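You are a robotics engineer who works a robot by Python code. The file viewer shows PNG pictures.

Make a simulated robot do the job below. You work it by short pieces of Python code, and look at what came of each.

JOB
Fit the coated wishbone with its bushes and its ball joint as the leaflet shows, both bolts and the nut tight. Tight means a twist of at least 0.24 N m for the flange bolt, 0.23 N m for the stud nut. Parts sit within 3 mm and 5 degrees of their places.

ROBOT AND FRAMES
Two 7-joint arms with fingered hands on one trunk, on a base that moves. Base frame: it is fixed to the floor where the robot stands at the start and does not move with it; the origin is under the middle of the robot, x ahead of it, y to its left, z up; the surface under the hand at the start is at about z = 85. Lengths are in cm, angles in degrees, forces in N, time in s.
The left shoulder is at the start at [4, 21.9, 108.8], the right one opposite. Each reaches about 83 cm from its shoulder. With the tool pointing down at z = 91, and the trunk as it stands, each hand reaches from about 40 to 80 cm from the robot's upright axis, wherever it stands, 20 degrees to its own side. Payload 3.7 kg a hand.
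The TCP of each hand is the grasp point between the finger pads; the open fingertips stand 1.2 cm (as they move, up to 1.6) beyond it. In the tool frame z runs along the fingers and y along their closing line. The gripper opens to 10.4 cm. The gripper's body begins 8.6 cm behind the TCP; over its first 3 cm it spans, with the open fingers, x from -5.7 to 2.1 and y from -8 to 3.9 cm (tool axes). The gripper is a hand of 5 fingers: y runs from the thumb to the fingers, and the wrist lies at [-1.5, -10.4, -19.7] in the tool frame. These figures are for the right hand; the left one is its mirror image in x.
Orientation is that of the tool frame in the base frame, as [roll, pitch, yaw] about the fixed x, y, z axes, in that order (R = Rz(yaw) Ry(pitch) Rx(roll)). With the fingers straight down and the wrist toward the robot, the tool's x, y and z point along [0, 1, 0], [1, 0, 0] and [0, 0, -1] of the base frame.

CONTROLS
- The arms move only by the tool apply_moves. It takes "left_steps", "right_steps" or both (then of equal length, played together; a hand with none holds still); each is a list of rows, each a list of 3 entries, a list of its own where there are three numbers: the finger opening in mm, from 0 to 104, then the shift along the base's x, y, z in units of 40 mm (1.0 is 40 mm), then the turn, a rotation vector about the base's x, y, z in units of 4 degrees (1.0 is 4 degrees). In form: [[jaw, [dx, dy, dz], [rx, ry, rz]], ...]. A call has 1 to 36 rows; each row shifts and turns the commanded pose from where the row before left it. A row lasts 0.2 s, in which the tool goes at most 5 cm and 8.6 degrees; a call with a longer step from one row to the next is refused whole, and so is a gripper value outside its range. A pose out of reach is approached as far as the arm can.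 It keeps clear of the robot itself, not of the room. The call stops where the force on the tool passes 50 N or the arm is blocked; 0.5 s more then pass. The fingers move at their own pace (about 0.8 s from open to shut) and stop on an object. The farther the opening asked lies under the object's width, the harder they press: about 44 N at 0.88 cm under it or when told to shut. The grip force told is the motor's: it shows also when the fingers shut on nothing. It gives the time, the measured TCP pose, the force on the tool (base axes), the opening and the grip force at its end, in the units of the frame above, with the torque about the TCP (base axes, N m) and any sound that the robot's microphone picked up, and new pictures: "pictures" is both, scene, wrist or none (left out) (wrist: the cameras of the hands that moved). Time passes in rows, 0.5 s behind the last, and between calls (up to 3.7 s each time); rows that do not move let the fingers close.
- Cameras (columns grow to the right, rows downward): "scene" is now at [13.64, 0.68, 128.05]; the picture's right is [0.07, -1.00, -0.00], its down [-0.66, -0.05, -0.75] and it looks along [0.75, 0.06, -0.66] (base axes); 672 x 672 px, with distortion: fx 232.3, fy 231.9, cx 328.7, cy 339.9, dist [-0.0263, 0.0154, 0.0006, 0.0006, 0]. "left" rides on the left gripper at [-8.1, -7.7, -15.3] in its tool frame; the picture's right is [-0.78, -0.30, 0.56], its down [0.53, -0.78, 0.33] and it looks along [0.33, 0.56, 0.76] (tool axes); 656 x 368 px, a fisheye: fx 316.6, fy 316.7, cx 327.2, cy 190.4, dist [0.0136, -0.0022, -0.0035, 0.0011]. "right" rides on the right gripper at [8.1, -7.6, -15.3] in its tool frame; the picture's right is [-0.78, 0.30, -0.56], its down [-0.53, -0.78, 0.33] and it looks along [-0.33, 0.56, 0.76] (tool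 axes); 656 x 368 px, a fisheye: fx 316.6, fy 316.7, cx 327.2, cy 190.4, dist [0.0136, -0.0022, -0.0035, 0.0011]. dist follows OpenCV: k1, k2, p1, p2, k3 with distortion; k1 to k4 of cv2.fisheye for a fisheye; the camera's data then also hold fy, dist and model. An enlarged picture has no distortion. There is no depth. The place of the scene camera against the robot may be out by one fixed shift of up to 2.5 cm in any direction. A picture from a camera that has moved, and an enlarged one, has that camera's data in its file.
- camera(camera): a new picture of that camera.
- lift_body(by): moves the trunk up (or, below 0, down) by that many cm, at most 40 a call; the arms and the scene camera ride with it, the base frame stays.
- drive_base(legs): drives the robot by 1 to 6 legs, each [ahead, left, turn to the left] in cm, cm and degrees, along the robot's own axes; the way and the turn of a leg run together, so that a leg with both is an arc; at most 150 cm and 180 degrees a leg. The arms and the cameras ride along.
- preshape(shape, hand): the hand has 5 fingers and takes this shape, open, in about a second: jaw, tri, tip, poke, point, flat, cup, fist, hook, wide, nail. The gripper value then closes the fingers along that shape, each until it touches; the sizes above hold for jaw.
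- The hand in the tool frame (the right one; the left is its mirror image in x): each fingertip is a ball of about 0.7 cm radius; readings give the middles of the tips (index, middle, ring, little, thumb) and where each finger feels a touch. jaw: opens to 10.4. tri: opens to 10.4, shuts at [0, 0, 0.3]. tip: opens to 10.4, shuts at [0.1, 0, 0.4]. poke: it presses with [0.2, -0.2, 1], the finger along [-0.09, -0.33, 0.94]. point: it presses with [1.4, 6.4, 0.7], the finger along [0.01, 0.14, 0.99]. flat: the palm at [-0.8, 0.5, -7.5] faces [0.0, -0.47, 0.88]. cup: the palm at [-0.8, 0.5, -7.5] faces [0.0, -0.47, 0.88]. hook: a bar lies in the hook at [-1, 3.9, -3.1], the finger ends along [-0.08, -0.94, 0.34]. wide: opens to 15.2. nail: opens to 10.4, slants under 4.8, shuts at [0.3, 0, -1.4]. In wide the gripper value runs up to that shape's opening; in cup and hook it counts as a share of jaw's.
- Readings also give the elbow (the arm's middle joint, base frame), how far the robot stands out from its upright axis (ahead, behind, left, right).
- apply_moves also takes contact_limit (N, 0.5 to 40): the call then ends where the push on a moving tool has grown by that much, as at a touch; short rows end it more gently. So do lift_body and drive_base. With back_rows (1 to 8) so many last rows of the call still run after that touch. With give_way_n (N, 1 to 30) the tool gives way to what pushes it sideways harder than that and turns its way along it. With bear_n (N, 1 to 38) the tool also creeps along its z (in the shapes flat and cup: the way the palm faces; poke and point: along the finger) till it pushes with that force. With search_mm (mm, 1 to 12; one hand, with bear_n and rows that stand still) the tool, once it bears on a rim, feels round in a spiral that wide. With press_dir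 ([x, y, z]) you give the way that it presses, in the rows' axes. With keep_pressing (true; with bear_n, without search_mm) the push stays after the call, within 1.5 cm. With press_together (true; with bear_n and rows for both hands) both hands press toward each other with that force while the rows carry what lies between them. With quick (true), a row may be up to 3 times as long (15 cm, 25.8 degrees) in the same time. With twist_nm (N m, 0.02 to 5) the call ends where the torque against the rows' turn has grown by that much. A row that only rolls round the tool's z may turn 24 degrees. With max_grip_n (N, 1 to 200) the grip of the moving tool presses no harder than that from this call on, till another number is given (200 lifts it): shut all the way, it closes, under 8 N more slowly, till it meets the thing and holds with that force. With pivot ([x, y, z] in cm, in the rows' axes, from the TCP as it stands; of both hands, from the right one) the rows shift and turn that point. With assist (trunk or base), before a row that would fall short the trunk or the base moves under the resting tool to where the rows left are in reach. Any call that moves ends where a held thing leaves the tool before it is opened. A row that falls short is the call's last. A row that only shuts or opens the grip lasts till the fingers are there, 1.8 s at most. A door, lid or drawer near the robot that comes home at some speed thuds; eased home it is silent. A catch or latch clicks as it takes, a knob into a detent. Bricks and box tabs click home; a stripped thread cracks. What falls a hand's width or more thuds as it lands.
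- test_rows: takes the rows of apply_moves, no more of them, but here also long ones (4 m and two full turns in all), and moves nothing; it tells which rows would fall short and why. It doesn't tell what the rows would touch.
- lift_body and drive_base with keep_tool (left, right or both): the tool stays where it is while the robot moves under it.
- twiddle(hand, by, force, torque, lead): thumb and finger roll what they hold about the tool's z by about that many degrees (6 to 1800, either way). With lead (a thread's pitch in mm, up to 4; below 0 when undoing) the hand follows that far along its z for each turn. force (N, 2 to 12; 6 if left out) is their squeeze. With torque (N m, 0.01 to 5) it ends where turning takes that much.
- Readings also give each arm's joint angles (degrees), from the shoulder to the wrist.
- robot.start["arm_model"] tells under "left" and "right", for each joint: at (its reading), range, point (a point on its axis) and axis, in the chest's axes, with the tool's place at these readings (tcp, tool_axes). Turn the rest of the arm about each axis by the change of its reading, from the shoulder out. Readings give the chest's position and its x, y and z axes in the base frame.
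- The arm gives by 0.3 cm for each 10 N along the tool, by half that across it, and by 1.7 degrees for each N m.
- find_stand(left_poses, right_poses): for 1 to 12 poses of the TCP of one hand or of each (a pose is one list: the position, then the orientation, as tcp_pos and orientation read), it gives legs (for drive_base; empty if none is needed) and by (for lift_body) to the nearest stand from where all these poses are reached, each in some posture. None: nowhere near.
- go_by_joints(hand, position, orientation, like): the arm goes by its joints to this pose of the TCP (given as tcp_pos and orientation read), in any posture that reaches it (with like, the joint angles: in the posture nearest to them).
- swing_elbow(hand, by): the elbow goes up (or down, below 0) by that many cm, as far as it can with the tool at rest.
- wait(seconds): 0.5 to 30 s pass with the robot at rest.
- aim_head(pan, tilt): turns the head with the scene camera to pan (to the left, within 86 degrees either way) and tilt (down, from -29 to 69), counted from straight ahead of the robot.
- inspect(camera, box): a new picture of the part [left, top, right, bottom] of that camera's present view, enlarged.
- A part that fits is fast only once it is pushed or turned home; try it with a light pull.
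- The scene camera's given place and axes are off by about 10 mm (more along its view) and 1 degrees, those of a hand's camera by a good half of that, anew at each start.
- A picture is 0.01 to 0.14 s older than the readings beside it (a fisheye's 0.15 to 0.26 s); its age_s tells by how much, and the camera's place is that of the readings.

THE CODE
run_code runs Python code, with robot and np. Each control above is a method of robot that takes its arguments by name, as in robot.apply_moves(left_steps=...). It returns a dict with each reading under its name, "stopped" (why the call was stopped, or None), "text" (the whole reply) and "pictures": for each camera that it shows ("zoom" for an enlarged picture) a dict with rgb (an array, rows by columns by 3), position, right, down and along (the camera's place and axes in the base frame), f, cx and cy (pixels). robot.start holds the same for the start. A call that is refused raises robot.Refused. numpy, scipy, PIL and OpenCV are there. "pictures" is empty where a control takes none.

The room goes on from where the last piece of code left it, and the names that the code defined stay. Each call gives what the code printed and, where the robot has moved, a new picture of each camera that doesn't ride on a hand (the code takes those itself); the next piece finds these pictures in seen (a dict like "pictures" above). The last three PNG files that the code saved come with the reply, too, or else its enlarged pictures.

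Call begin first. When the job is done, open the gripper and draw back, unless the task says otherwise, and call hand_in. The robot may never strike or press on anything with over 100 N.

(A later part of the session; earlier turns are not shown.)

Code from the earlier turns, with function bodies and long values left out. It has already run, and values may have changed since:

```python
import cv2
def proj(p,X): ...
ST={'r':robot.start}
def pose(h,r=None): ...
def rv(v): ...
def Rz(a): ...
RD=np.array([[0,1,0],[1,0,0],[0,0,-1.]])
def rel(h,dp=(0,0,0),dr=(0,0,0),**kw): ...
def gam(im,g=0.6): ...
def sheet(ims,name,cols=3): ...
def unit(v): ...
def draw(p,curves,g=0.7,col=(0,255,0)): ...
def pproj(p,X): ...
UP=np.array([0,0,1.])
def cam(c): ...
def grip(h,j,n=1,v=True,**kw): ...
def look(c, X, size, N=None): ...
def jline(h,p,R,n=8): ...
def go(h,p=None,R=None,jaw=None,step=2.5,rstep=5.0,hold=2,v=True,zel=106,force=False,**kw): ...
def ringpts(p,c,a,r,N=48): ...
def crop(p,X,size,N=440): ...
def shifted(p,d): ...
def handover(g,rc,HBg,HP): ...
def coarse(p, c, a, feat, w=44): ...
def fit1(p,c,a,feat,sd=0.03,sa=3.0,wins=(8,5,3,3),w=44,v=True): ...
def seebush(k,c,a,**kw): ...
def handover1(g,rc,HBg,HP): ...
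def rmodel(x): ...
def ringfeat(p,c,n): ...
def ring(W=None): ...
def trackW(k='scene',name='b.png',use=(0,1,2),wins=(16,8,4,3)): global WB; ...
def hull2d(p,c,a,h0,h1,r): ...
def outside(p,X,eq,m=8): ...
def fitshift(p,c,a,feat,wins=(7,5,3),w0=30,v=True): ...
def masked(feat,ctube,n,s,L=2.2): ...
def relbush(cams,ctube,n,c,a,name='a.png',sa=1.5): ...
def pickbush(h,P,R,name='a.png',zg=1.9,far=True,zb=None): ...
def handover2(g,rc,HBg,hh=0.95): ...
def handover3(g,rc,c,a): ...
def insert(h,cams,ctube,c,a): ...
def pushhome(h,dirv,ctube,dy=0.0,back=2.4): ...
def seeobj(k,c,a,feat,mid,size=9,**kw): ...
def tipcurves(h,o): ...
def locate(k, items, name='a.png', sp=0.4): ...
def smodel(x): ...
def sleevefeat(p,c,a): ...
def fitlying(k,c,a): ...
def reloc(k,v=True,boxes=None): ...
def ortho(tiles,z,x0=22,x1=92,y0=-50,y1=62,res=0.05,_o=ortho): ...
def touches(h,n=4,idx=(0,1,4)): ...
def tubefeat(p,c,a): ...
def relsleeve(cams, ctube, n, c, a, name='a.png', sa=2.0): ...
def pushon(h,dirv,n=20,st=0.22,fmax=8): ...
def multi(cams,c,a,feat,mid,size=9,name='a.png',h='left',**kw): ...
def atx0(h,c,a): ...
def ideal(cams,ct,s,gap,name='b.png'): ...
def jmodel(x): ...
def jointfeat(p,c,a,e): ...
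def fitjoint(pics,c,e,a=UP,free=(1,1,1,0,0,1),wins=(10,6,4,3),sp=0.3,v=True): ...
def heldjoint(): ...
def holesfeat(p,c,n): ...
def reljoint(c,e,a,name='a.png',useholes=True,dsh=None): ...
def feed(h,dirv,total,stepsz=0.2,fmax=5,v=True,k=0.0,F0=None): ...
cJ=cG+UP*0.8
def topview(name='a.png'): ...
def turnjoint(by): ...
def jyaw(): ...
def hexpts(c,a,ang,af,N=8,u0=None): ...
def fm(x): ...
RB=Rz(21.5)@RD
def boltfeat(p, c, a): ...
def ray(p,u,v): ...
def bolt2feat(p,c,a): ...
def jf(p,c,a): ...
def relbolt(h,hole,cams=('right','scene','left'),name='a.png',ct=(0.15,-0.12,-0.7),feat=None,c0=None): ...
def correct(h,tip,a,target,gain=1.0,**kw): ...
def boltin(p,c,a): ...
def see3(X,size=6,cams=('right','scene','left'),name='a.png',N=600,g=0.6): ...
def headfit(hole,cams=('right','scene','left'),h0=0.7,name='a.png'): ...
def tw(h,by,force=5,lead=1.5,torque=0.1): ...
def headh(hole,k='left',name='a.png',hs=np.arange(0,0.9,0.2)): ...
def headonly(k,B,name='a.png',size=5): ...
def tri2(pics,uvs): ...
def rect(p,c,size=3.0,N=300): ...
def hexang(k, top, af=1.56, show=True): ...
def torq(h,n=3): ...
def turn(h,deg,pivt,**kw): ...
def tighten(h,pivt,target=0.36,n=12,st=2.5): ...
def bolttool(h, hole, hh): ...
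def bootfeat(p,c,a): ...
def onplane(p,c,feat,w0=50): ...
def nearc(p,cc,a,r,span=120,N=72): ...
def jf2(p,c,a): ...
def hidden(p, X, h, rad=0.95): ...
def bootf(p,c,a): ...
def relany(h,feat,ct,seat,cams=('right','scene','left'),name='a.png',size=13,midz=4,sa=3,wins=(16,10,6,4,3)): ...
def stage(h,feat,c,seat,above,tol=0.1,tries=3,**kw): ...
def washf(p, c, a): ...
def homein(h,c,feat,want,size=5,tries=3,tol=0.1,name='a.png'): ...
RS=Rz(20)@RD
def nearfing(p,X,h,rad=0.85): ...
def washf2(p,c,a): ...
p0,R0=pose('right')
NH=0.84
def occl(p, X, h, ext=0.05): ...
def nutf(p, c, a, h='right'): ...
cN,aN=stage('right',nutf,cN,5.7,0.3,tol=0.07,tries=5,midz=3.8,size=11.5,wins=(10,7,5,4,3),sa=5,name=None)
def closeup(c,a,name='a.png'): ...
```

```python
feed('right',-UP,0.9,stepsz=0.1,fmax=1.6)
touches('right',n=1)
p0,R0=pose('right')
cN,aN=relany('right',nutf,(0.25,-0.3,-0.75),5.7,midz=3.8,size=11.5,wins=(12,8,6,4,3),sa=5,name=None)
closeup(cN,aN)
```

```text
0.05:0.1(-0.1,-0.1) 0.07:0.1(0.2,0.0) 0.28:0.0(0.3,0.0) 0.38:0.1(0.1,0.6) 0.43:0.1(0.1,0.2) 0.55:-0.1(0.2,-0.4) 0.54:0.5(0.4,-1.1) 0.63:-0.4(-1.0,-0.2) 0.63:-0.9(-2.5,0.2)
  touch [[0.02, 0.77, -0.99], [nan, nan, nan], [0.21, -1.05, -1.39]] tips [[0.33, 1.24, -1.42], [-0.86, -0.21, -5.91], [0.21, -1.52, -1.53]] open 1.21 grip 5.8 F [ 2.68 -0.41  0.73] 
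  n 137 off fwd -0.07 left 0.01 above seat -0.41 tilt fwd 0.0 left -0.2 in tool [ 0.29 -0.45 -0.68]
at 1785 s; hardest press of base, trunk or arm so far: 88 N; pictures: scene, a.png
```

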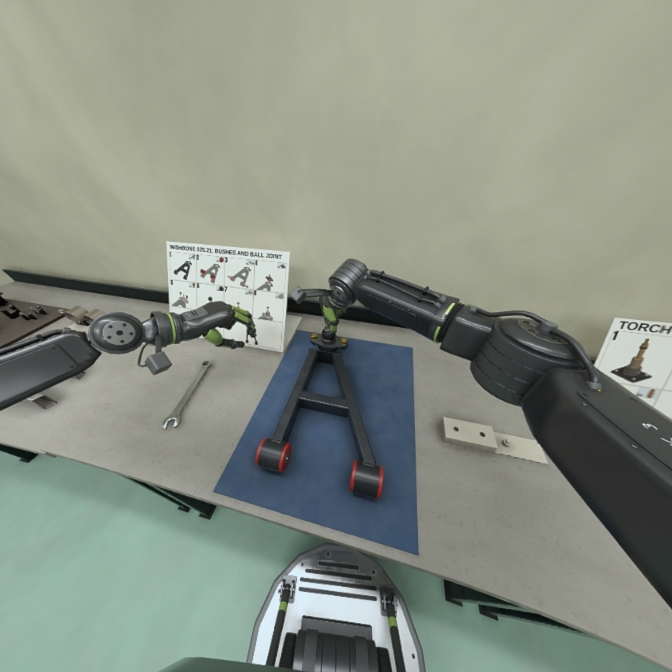

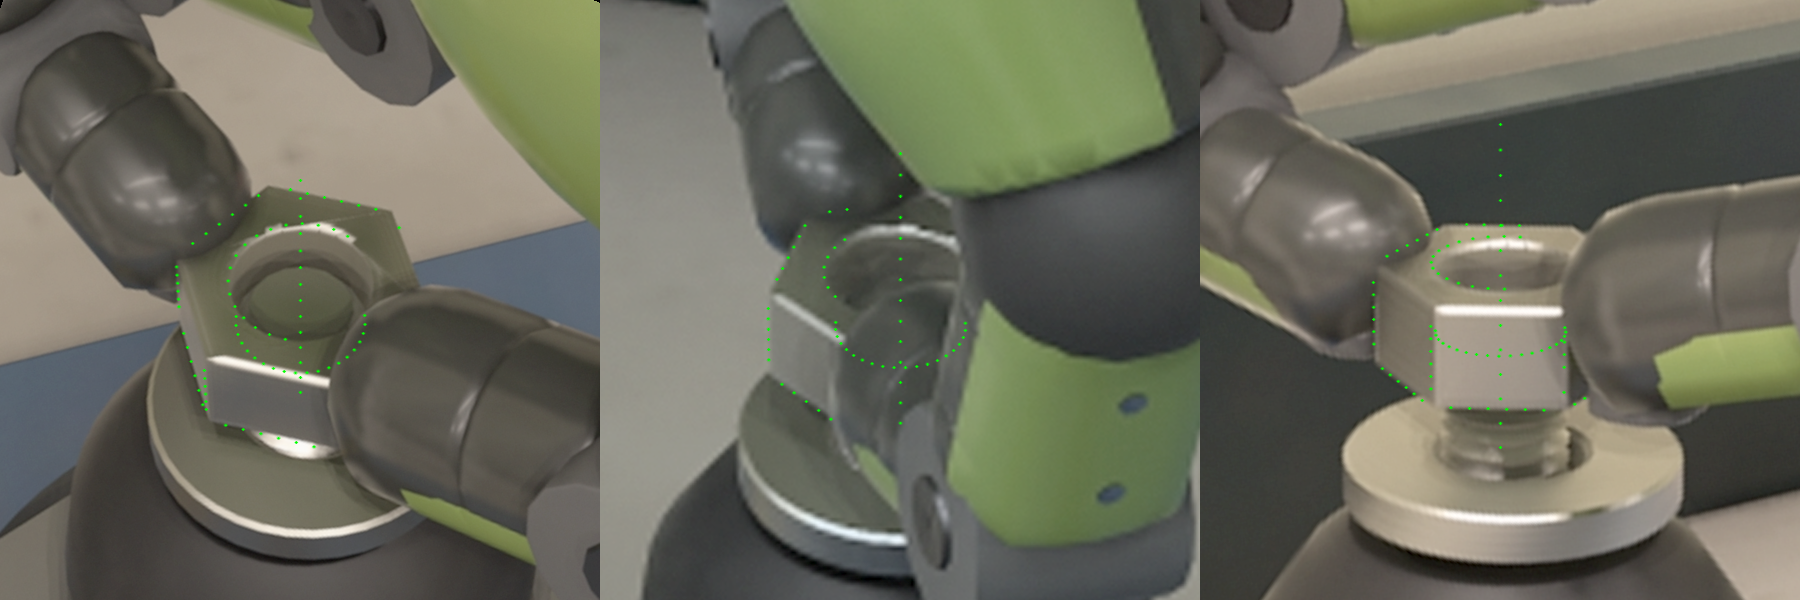

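```python
grip('right',23)
rel('right',(0.05,0,-0.15),hold=2)
grip('right',5,max_grip_n=5)
touches('right',n=2)
r=tw('right',180,lead=1.8,torque=0.08)
def nuth(name='a.png',cams=('left','right')):
    ims=[]
    for k in cams:
        full=cam(k); mid=cJ+[0,0,3.8]; q=crop(look(k,mid,13.5,full),mid,11.5,760); d=fitshift(q,cJ,UP,jf2,w0=24,v=False)['position']-q['position']
        X=cJ+[0,0,5.2]; q=shifted(crop(look(k,X-d,6,full),X-d,4.5,600),d); im=gam(q['rgb'],0.7).copy()
        for z in np.arange(4.6,6.3,0.2):
            u,v=proj(q,cJ+[0,0,z]); cv2.line(im,(int(u-8),int(round(v))),(int(u+8),int(round(v))),(0,255,0),1); cv2.putText(im,'%.1f'%z,(int(u+10),int(v+4)),0,0.4,(0,255,0),1)
        ims.append(im)
    sheet(ims,name,len(ims))
nuth()
```

```text
R p [73.88, 7.12, 95.64] o [-179.6, 0.0, 109.9] F [0.72, -0.14, 0.38] T [0.0, -0.02, 0.0] open 2.24 grip 0.0 q [82, 1, -84, 52, 58, -59, 38] elb 117
   tips [[0.31, 1.78, -1.37], [-0.83, -0.43, -4.92], [-2.44, -0.65, -5.84], [-3.75, -0.78, -6.49], [0.21, -2.02, -1.52]]
R p [73.83, 7.1, 95.46] o [-179.6, 0.0, 109.9] F [0.21, 0.19, -0.31] T [0.01, 0.0, 0.02] open 2.24 grip 0.1 q [81, 1, -84, 52, 58, -59, 38] elb 116
R p [73.83, 7.05, 95.44] o [-179.6, 0.0, 109.9] F [-0.09, -0.04, 0.06] T [0.05, -0.03, 0.01] open 1.29 grip 4.6 q [81, 1, -84, 52, 58, -59, 38] elb 116
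   right_touch : [[0.41, 0.79, -1.32], None, None, None, [0.26, -0.93, -1.49]]
   tips [[0.39, 1.4, -1.39], [-0.78, -0.43, -5.21], [-2.53, -0.69, -5.93], [-3.64, -0.83, -6.49], [0.32, -1.51, -1.48]]
  touch [[0.3, 0.81, -1.44], [nan, nan, nan], [0.28, -0.88, -1.47]] tips [[0.32, 1.33, -1.4], [-0.78, -0.3, -5.66], [0.32, -1.51, -1.48]] open 1.23 grip 5.4 F [-0.44 -0.55  0.13] 
time_s: 1802.3 | right_tcp_pos: [73.83, 7.09, 95.43] | right_orientation: [-179.6, 0.0, 110.0] | right_ft_force: [-1.0, -0.7, 0.6] | right_ft_torque: [0.03, -0.04, -0.01] | right_opening: 1.98 | right_grip_force: 0.1 | right_fingertips: [[0.72, 1.65, -1.27], [-0.77, -0.39, -4.98], [-2.47, -0.61, -5.71], [-3.6, -0.67, -6.4], [-0.11, -1.81, -1.42]] | fingers rolled: 179.0 | strokes: 6
at 1802 s; hardest press of base, trunk or arm so far: 88 N; pictures: scene, a.png
```

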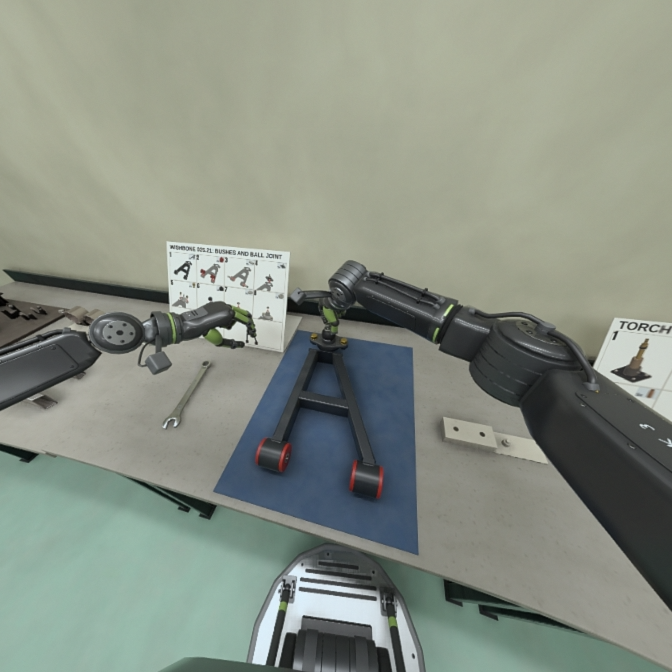

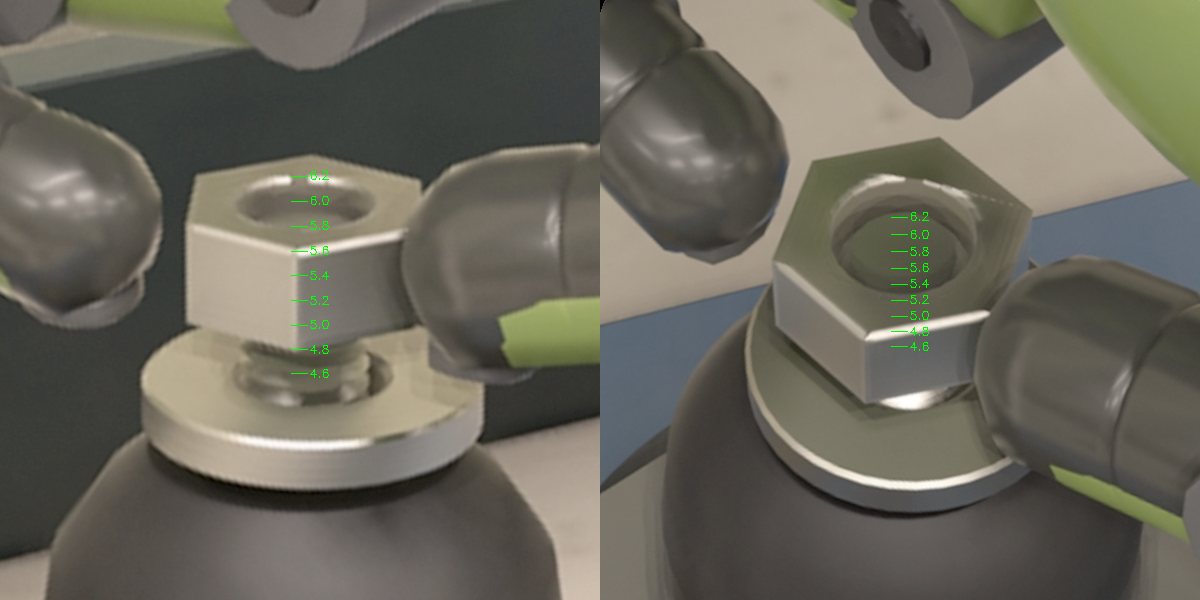

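```python
r=tw('right',600,lead=1.9,torque=0.08)
nuth()
```

```text
time_s: 1840.6 | right_tcp_pos: [73.81, 7.0, 95.08] | right_orientation: [-179.6, 0.1, 110.0] | right_ft_force: [0.3, -0.4, 0.2] | right_mean force: [-1.36, -0.22, 0.36] | right_ft_torque: [0.02, 0.01, 0.01] | right_opening: 2.06 | right_grip_force: 0.0 | right_fingertips: [[0.84, 1.82, -1.41], [-0.79, -0.3, -4.87], [-2.56, -0.62, -5.72], [-3.6, -0.67, -6.4], [-0.23, -1.77, -1.55]] | fingers rolled: 598.0 | strokes: 18
at 1841 s; hardest press of base, trunk or arm so far: 88 N; pictures: scene, a.png
```

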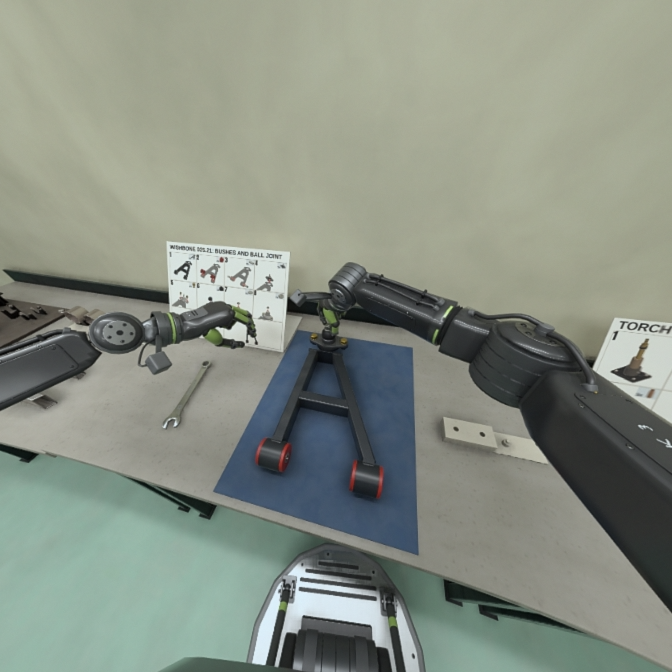

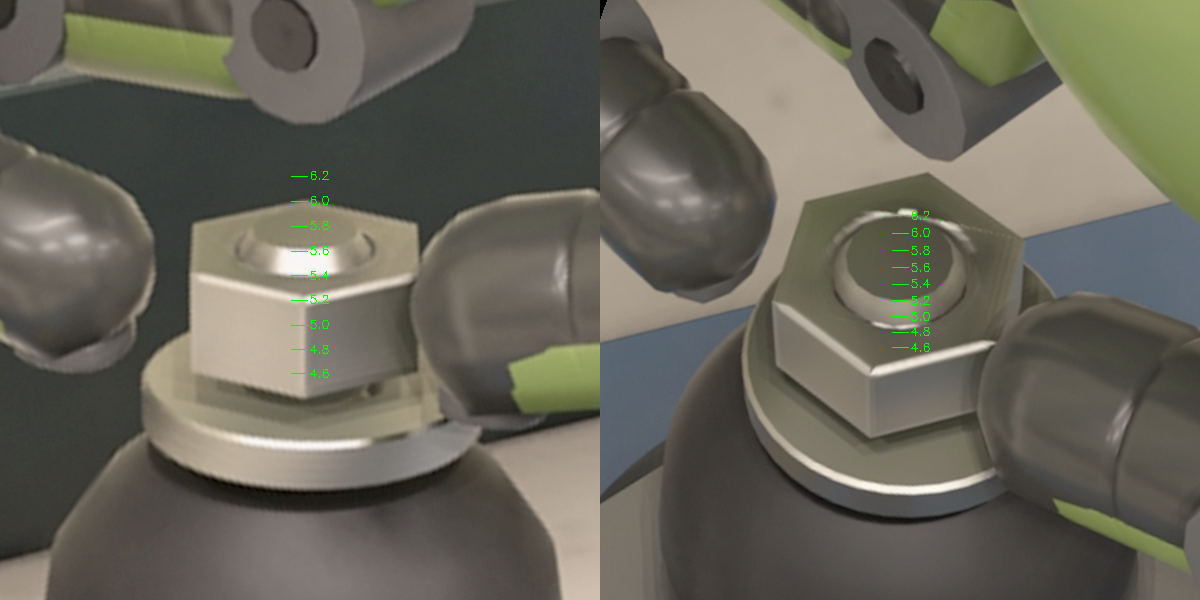

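```python
r=tw('right',480,lead=0.3,torque=0.08)
nuth()
a,im,cc=hexang('right',cJ+[0,0,5.4],af=1.64); print(a)
```

```text
time_s: 1871.2 | right_tcp_pos: [73.84, 7.02, 95.05] | right_orientation: [-179.6, 0.1, 110.0] | right_ft_force: [-0.1, -0.2, -0.2] | right_mean force: [-0.47, -0.06, 0.09] | right_ft_torque: [-0.02, 0.01, 0.05] | right_opening: 2.2 | right_grip_force: 0.1 | right_fingertips: [[0.59, 1.86, -1.34], [-0.85, -0.44, -4.8], [-2.56, -0.62, -5.72], [-3.76, -0.78, -6.23], [0.01, -1.77, -1.4]] | fingers rolled: 479.0 | strokes: 14
45.25376276962478
at 1871 s; hardest press of base, trunk or arm so far: 88 N; pictures: scene, a.png
```

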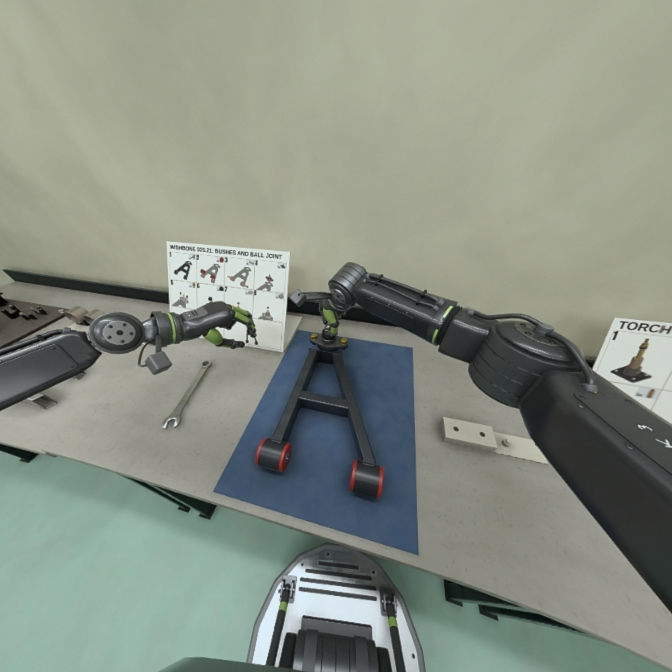

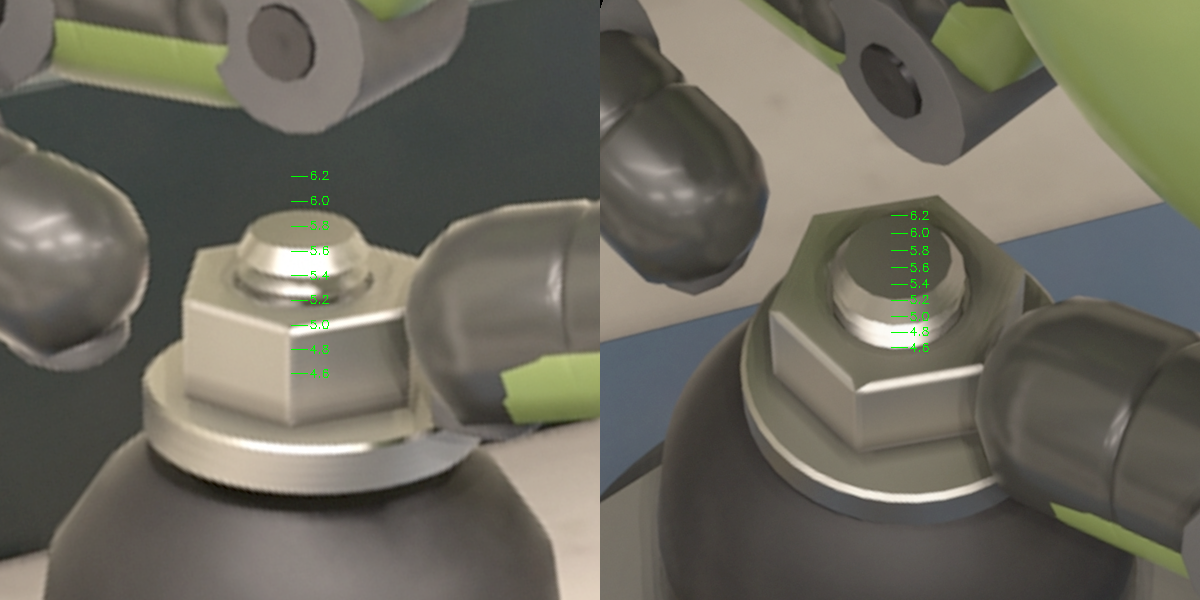

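```python
r=tw('right',45,force=6,lead=None,torque=0.08)
a,im,cc=hexang('right',cJ+[0,0,5.4],af=1.64); print(a); NA0=a
yaw=(a-6); yaw=yaw if yaw>5 else yaw+60; print('yaw',yaw)
grip('right',26)
p0,R0=pose('right')
print(jline('right',p0,Rz(yaw)@RD,n=3))
```

```text
time_s: 1893.8 | right_tcp_pos: [73.74, 7.03, 95.07] | right_orientation: [-179.7, -0.2, 110.1] | right_ft_force: [1.0, 0.7, -0.2] | right_ft_torque: [0.0, -0.01, 0.0] | right_opening: 3.75 | right_grip_force: 0.1 | right_fingertips: [[0.12, 2.59, -1.39], [-0.9, -0.34, -4.75], [-2.52, -0.69, -5.6], [-3.59, -0.72, -6.22], [0.16, -2.68, -1.52]] | fingers rolled: 43.0 | strokes: 4 | stopped: the twist at the wrist rose to the torque asked for
4.386683939394843
yaw 58.38668393939484
R p [73.75, 7.04, 95.07] o [-179.9, -0.2, 110.0] F [0.06, -0.1, -0.09] T [0.01, 0.0, 0.01] open 2.58 grip 0.0 q [80, 1, -83, 53, 56, -59, 38] elb 115
   tips [[0.22, 2.05, -1.26], [-0.9, -0.34, -4.75], [-2.52, -0.69, -5.6], [-3.59, -0.72, -6.22], [0.26, -2.07, -1.49]]
[[ 79.01   2.18 -79.61  50.88  64.23 -54.98  18.8    0.01   0.06 115.05]
 [ 77.98   1.33 -75.1   45.45  73.44 -54.57  -3.46   0.01   0.08 114.64]
 [ 77.83  -2.02 -69.55  35.6   82.11 -57.83 -27.26   0.02   0.11 114.76]]
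at 1895 s; hardest press of base, trunk or arm so far: 88 N; pictures: scene, 2863_zoom.png
```

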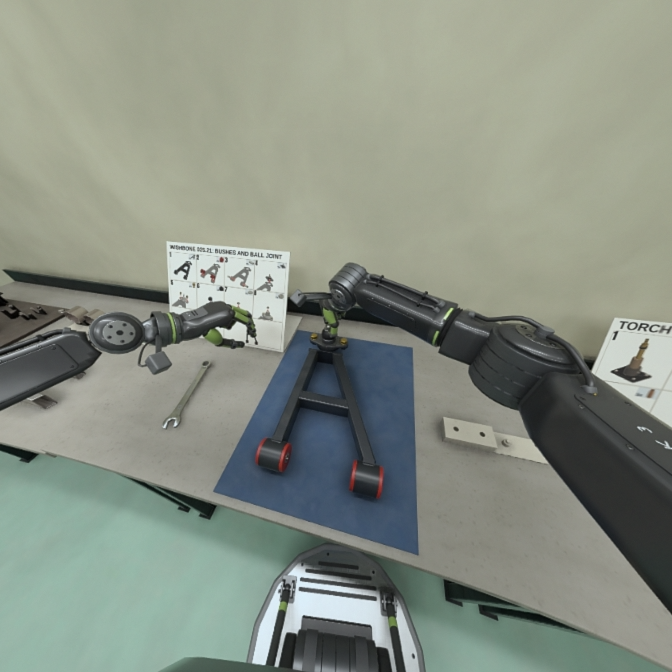

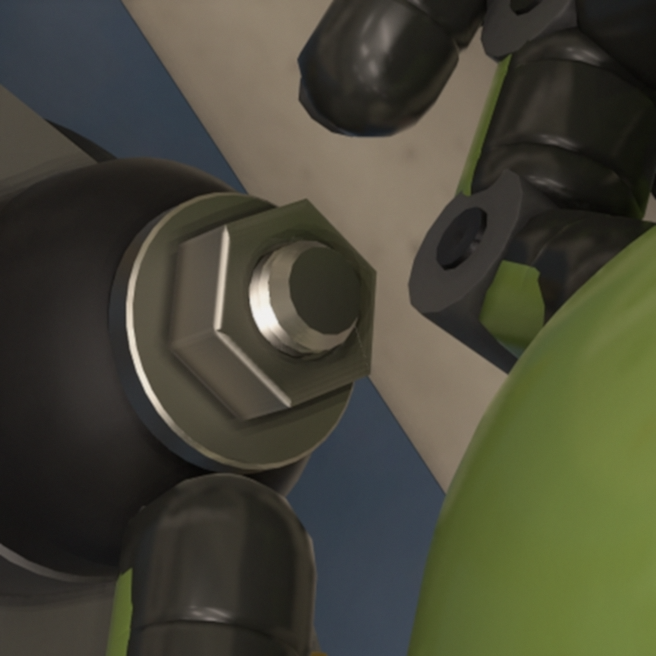

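```python
p0,R0=pose('right'); piv=p0+R0@np.array([0.28,-0.04,0]); Rn=Rz(59)@RD
rel('right',(0,0,0.4),hold=0)
go('right',piv-Rn@np.array([0.28,-0.04,0])+[0,0,0.4],Rn,rstep=4)
def nuttool():
    full=cam('right'); mid=cJ+[0,0,3.8]; q=crop(look('right',mid,13.5,full),mid,11.5,760); d=fitshift(q,cJ,UP,jf2,w0=24,v=False)['position']-q['position']
    p0,R0=pose('right'); a,im,cc=hexang('right',cJ+[0,0,5.38]-d,af=1.64); e=R0.T@(cc-p0); print('hex',a,'nut top in tool',e,'shift',d); return a,e,im
a,e,im=nuttool()
pics=see3(cJ+[0,0,5.3],7,cams=('right','left'))
print(ST['r']['right_fingertips'])
```

```text
R p [73.79, 6.99, 95.53] o [-179.9, -0.2, 110.0] F [0.1, -0.1, -0.7] T [0.04, -0.01, 0.03] open 2.62 grip 0.1 q [80, 1, -82, 53, 56, -59, 38] elb 115
R p [73.87, 7.33, 95.58] o [-179.9, 0.2, 149.2] F [-0.37, -0.16, -0.4] T [0.01, -0.01, -0.02] open 2.62 grip 0.1 q [80, -3, -75, 34, 88, -57, -29] elb 116
hex 4.946362867105088 nut top in tool [ 0.33 -0.16 -0.98] shift [ 0.1  -0.13  0.04]
[[0.26, 2.02, -1.33], [-0.9, -0.34, -4.75], [-2.52, -0.69, -5.6], [-3.59, -0.72, -6.22], [0.26, -2.07, -1.49]]
at 1899 s; hardest press of base, trunk or arm so far: 88 N; pictures: scene, a.png
```

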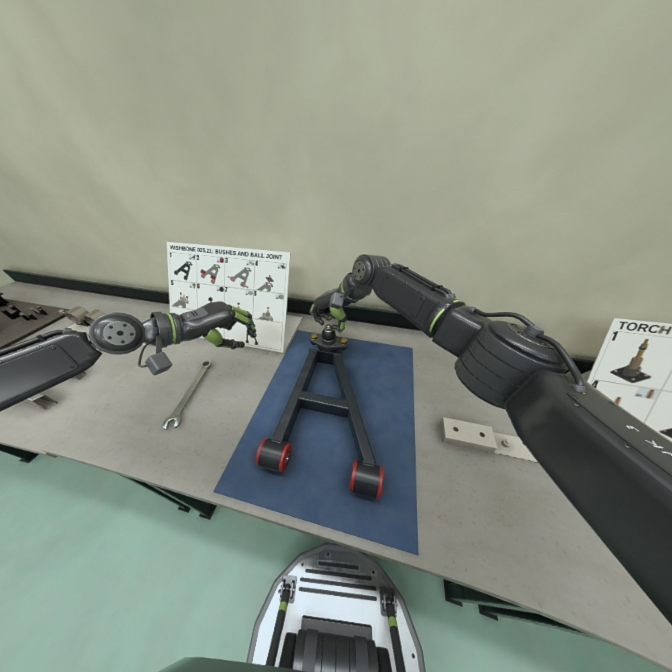

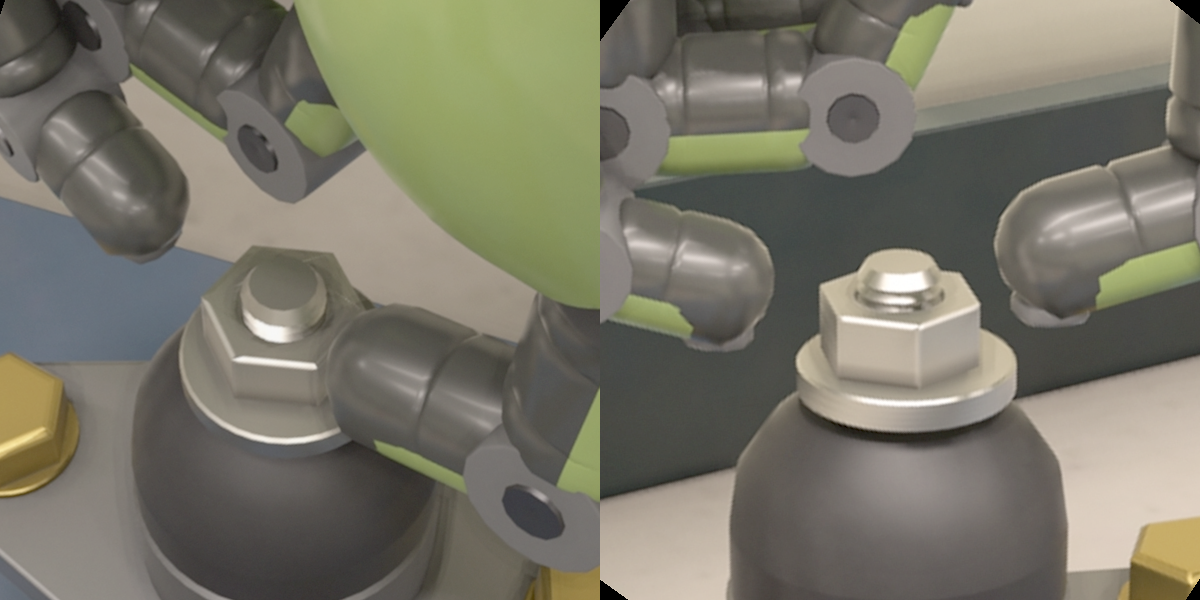

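```python
p0,R0=pose('right')
rel('right',R0@np.array([0,-0.13,0]),hold=1)
grip('right',20)
feed('right',-UP,0.8,stepsz=0.1,fmax=1.4)
print(ST['r'].get('right_touch'),pose('right')[0])
grip('right',0,max_grip_n=8)
touches('right',n=3)
pics=see3(cJ+[0,0,5.1],5,cams=('right','left'))
```

```text
R p [73.72, 7.17, 95.45] o [-179.9, -0.1, 149.1] F [0.3, 0.2, 0.3] T [-0.02, -0.01, 0.01] open 2.62 grip 0.0 q [80, -2, -75, 35, 88, -57, -28] elb 116
R p [73.72, 7.2, 95.45] o [180.0, -0.1, 149.1] F [0.07, -0.13, 0.0] T [0.01, -0.06, 0.01] open 1.89 grip 0.1 q [80, -2, -75, 35, 88, -56, -28] elb 116
   tips [[0.37, 1.62, -1.36], [-0.9, -0.41, -4.85], [-2.5, -0.7, -5.49], [-3.59, -0.72, -6.22], [0.19, -1.77, -1.43]]
 0.03:0.3(0.3,0.1) 0.20:0.1(0.1,-0.0) 0.24:-0.2(-0.1,0.1) 0.38:0.1(0.0,0.1) 0.48:-1.5(-0.2,0.5)
[None, None, None, None, [-0.06, -1.17, -0.84]] [73.56  7.16 94.97]
R p [73.69, 7.37, 94.98] o [180.0, -0.1, 149.1] F [0.45, 0.25, 1.34] T [0.01, -0.01, 0.03] open 1.4 grip 8.2 q [81, -2, -79, 35, 92, -55, -28] elb 116
   right_touch : [[0.1, 0.87, -0.86], None, None, None, [0.36, -0.91, -1.55]]
   tips [[0.34, 1.41, -1.42], [-0.93, -0.42, -5.47], [-2.51, -0.61, -6.18], [-3.57, -0.73, -6.77], [0.3, -1.46, -1.64]]
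  touch [[0.15, 0.89, -0.88], [nan, nan, nan], [0.32, -0.91, -1.38]] tips [[0.34, 1.41, -1.42], [-0.91, -0.32, -5.92], [0.27, -1.37, -1.47]] open 1.33 grip 7.9 F [0.2  0.31 2.27]
at 1910 s; hardest press of base, trunk or arm so far: 88 N; pictures: scene, a.png
```

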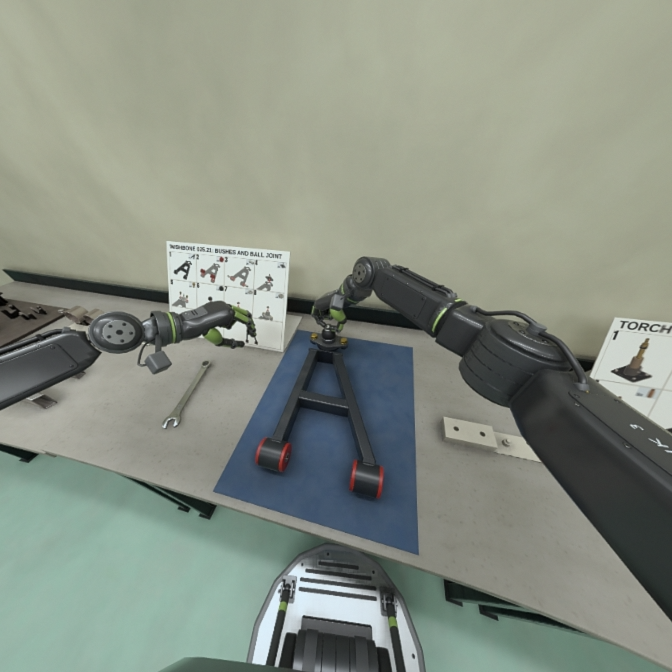

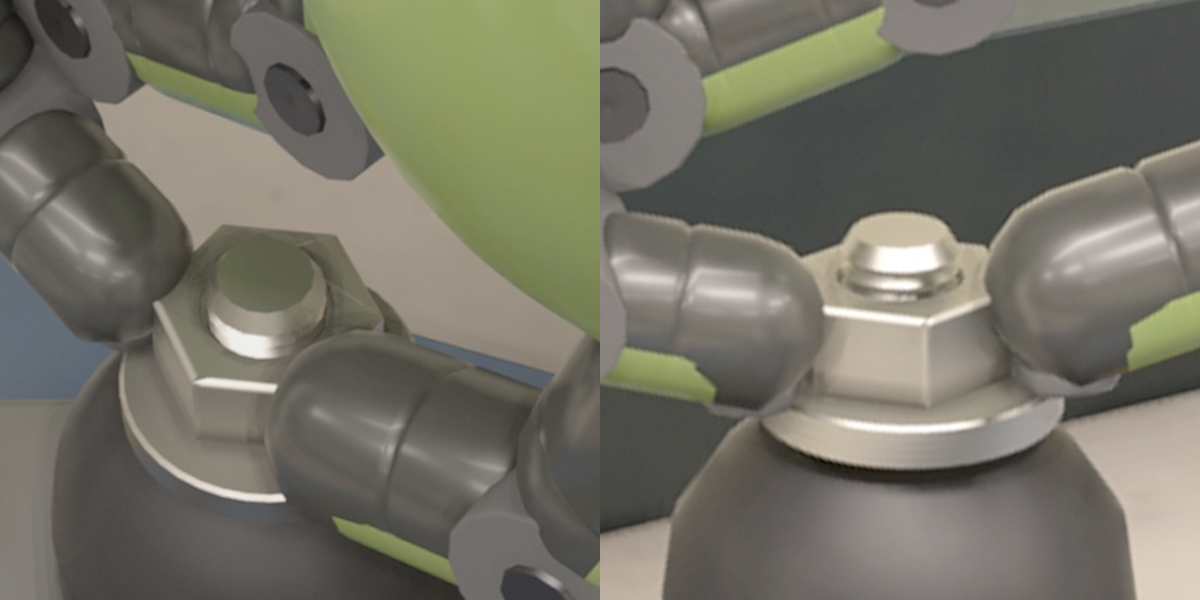

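```python
rel('right',(0,0,0.05),hold=1)
grip('right',0,max_grip_n=40)
touches('right',n=3)
print(torq('right'))
tighten('right',(0.27,-0.02,0),n=8,st=4,target=0.33)
a,im,cc=hexang('right',cJ+[0,0,5.38],af=1.64); print(a)
pics=see3(cJ+[0,0,5.1],5,cams=('right','left'))
```

```text
R p [73.69, 7.36, 95.02] o [-179.9, -0.2, 149.1] F [-1.5, 1.8, 0.0] T [-0.01, -0.01, 0.04] open 1.32 grip 8.5 q [81, -2, -79, 35, 92, -55, -28] elb 116
   right_touch : [[0.01, 0.76, -0.88], None, None, None, [0.3, -0.9, -1.38]]
R p [73.67, 7.21, 95.07] o [-179.9, 0.1, 149.2] F [-1.87, 1.48, -0.09] T [0.02, -0.04, 0.1] open 1.25 grip 32.0 q [81, -2, -79, 35, 92, -55, -28] elb 116
   right_touch : [[-0.05, 0.86, -0.81], None, None, None, [0.06, -0.92, -0.97]]
   tips [[0.38, 1.39, -1.29], [-0.92, -0.33, -5.72], [-2.48, -0.54, -6.43], [-3.57, -0.62, -6.84], [0.27, -1.37, -1.47]]
  touch [[-0.08, 0.89, -0.83], [nan, nan, nan], [0.09, -0.85, -0.99]] tips [[0.38, 1.39, -1.29], [-0.89, -0.27, -5.82], [0.28, -1.35, -1.5]] open 1.14 grip 40.6 F [-2.07 -0.35  2.39] 
(array([ 0.05, -0.05, -0.02]), array([-1.5 , -1.37,  2.6 ]))
0 yaw 55.6 Tz 0.092 F [ 0.55 -1.6   2.7 ] grip 39.8 tips [0.41, 1.39, -1.32] [0.26, -1.26, -1.47] touch [-0.15, 0.86, -0.79] [0.24, -0.85, -1.1] None
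1 yaw 51.4 Tz 0.105 F [-0.8  -1.65  2.9 ] grip 39.8 tips [0.41, 1.39, -1.32] [0.26, -1.26, -1.47] touch [-0.05, 0.83, -0.84] [0.19, -0.78, -0.96] None
2 yaw 47.5 Tz 0.136 F [ 0.9  -0.3   2.95] grip 40.0 tips [0.37, 1.43, -1.27] [0.32, -1.32, -1.53] touch [-0.08, 0.9, -0.77] [0.33, -0.79, -1.04] None
3 yaw 43.5 Tz 0.162 F [2.7  1.   2.55] grip 40.1 tips [0.37, 1.43, -1.27] [0.32, -1.32, -1.53] touch [-0.16, 0.91, -0.76] [0.28, -0.81, -0.98] None
4 yaw 39.7 Tz 0.156 F [2.25 0.65 2.45] grip 40.3 tips [0.37, 1.43, -1.27] [0.3, -1.28, -1.47] touch [-0.03, 0.96, -0.77] [0.16, -0.82, -1.07] None
5 yaw 35.7 Tz 0.207 F [2.9  3.55 1.3 ] grip 40.2 tips [0.37, 1.43, -1.27] [0.17, -1.34, -1.53] touch [-0.12, 0.99, -0.82] [0.21, -0.78, -0.97] None
6 yaw 31.9 Tz 0.200 F [1.65 4.   2.85] grip 40.2 tips [0.28, 1.46, -1.33] [0.17, -1.34, -1.53] touch [-0.07, 1.01, -0.86] [0.14, -0.8, -1.03] None
7 yaw 27.7 Tz 0.232 F [2.7  4.25 2.05] grip 40.0 tips [0.28, 1.46, -1.33] [0.26, -1.2, -1.48] touch [-0.09, 1.02, -0.77] [0.17, -0.68, -1.02] None
48.558148754431876
at 1928 s; hardest press of base, trunk or arm so far: 88 N; pictures: scene, a.png
```

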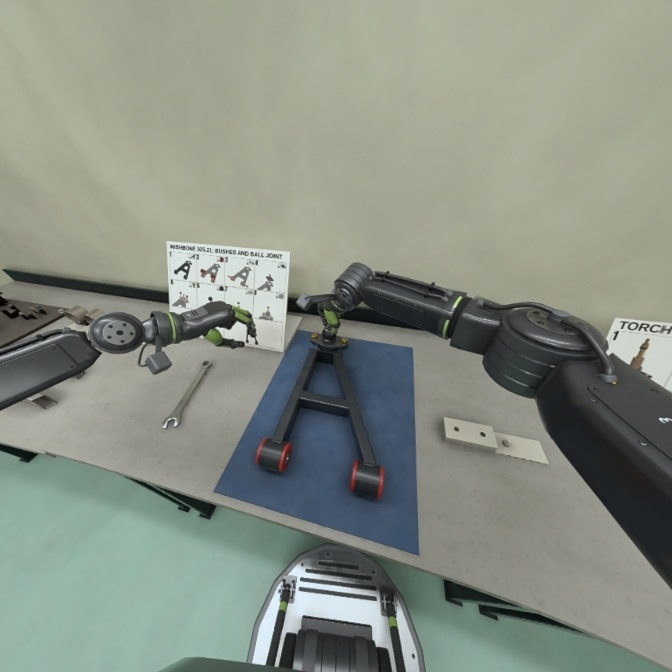

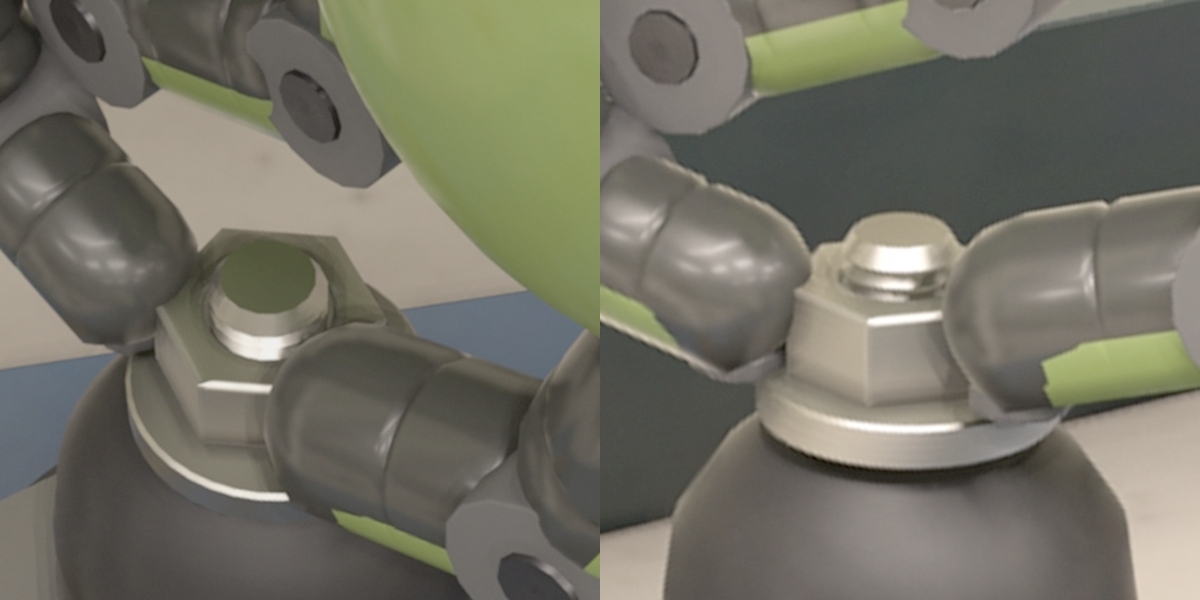

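```python
rel('right',(0.04,0.07,0),hold=1)
tighten('right',(0.15,0.05,0),n=8,st=3.5,target=0.335)
T,Fm=torq('right',6); print(T,Fm)
pics=see3(cJ+[0,0,5.1],5,cams=('right','left'))
```

```text
R p [73.49, 7.22, 95.08] o [179.7, 0.3, 117.7] F [2.4, 2.7, 2.2] T [0.05, -0.05, 0.19] open 1.18 grip 40.2 q [85, 2, -92, 54, 68, -52, 31] elb 118
   right_touch : [[-0.1, 1.03, -0.74], None, None, None, [0.21, -0.82, -0.94]]
0 yaw 24.1 Tz 0.189 F [2.35 2.35 2.55] grip 39.9 tips [0.28, 1.46, -1.33] [0.24, -1.29, -1.41] touch [-0.12, 1.02, -0.73] [0.16, -0.82, -0.95] None
1 yaw 20.7 Tz 0.244 F [2.2 3.  2.3] grip 39.3 tips [0.28, 1.46, -1.33] [0.24, -1.29, -1.41] touch [-0.15, 1.04, -0.84] [0.18, -0.79, -1.07] None
2 yaw 17.1 Tz 0.190 F [3.2 1.8 2.5] grip 40.1 tips [0.28, 1.46, -1.33] [0.24, -1.29, -1.41] touch [-0.04, 1.05, -0.77] [0.24, -0.84, -0.91] None
3 yaw 13.7 Tz 0.179 F [2.95 3.35 1.1 ] grip 40.2 tips [0.28, 1.46, -1.33] [0.24, -1.29, -1.41] touch [-0.09, 1.05, -0.72] [0.22, -0.85, -0.95] None
4 yaw 10.2 Tz 0.274 F [2.65 0.95 3.1 ] grip 40.0 tips [0.28, 1.46, -1.33] [0.24, -1.29, -1.41] touch [-0.05, 1.04, -0.86] [0.14, -0.8, -0.96] None
5 yaw 6.8 Tz 0.252 F [5.25 3.3  2.5 ] grip 39.8 tips [0.28, 1.46, -1.33] [0.21, -1.19, -1.49] touch [-0.12, 1.0, -0.84] [0.17, -0.67, -0.99] None
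6 yaw 3.4 Tz 0.247 F [4.95 2.55 2.15] grip 40.3 tips [0.28, 1.46, -1.33] [0.21, -1.19, -1.49] touch [-0.14, 0.97, -0.86] [0.18, -0.68, -0.94] None
7 yaw -0.3 Tz 0.307 F [2.   2.25 2.65] grip 40.5 tips [0.28, 1.46, -1.33] [0.17, -1.38, -1.51] touch [-0.14, 1.03, -0.78] [0.08, -0.76, -0.97] None
[-0.01  0.03  0.29] [2.   2.33 2.95]
at 1944 s; hardest press of base, trunk or arm so far: 88 N; pictures: scene, a.png
```

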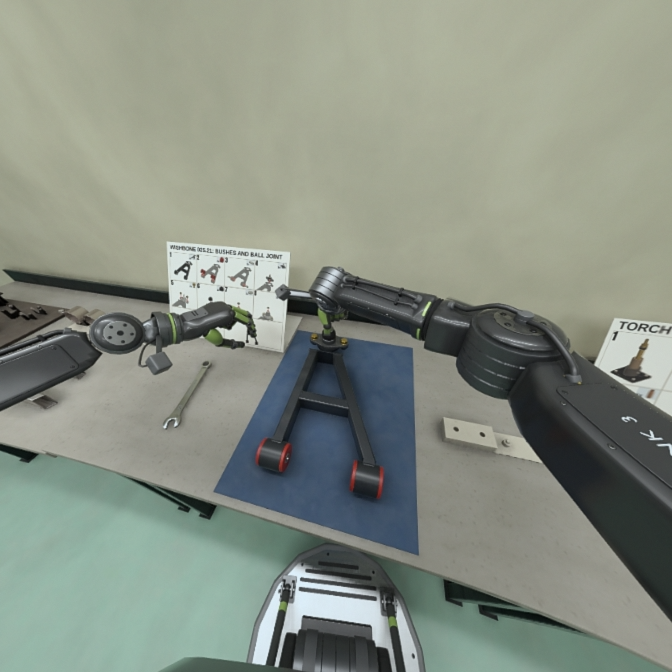

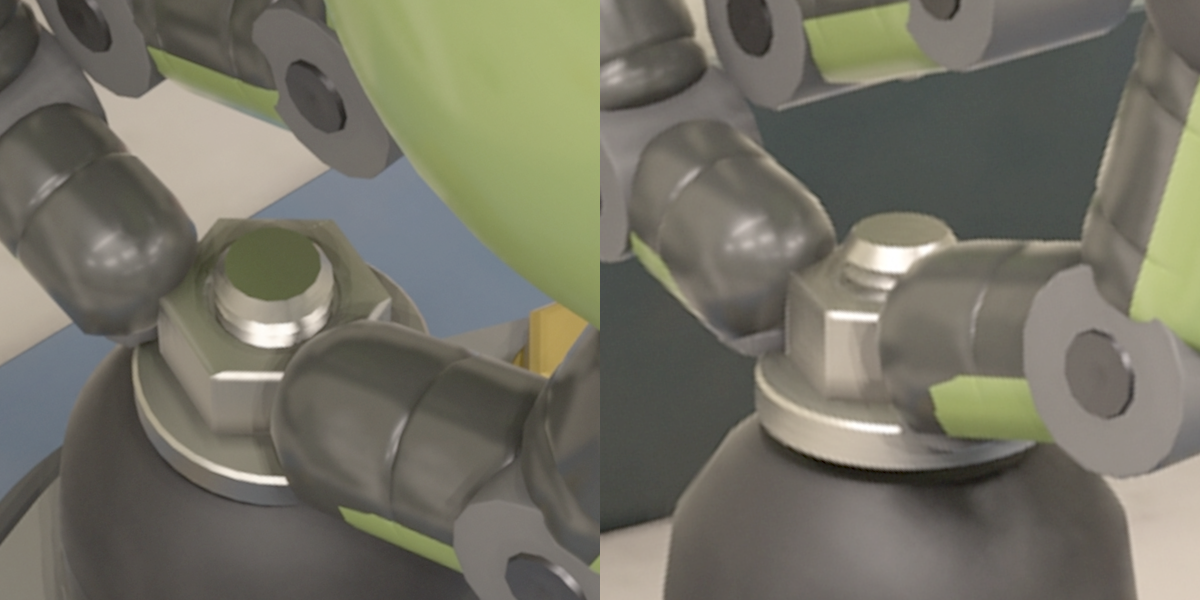

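```python
tighten('right',(0.15,0.05,0),n=6,st=3.5,target=0.35)
T,Fm=torq('right',6); print(T,Fm)
pics=see3(cJ+[0,0,5.1],5,cams=('right','left'))
```

```text
0 yaw -3.5 Tz 0.297 F [3.45 4.5  0.2 ] grip 40.2 tips [0.48, 1.5, -1.33] [0.17, -1.29, -1.41] touch [-0.15, 0.92, -0.78] [-0.08, -0.79, -0.8] None
1 yaw -7.6 Tz 0.108 F [ 5.1   6.6  -0.25] grip 39.9 tips [0.28, 1.4, -1.38] [0.72, -0.62, -1.61] touch [-0.17, 0.88, -0.9] [0.45, -0.08, -1.1] None
2 yaw -10.7 Tz 0.167 F [9.  7.4 0.3] grip 39.4 tips [0.43, 1.38, -1.38] [0.72, -0.62, -1.61] touch [-0.07, 0.77, -0.88] [0.34, -0.31, -1.14] None
3 yaw -14.0 Tz 0.175 F [10.25 10.25  0.35] grip 39.9 tips [0.43, 1.38, -1.38] [0.58, -0.74, -1.61] touch [-0.14, 0.82, -0.87] [0.28, -0.32, -1.14] None
4 yaw -17.8 Tz 0.165 F [10.4   9.2   0.55] grip 39.3 tips [0.43, 1.38, -1.38] [0.58, -0.74, -1.61] touch [0.0, 0.82, -0.96] [0.34, -0.32, -1.12] None
5 yaw -21.3 Tz 0.196 F [12.95  9.6   0.05] grip 39.7 tips [0.43, 1.38, -1.38] [0.46, -0.67, -1.64] touch [-0.09, 0.84, -0.94] [0.08, -0.31, -1.14] None
[-0.18 -0.01  0.2 ] [12.82 10.18  0.03]
at 1958 s; hardest press of base, trunk or arm so far: 88 N; pictures: scene, a.png
```

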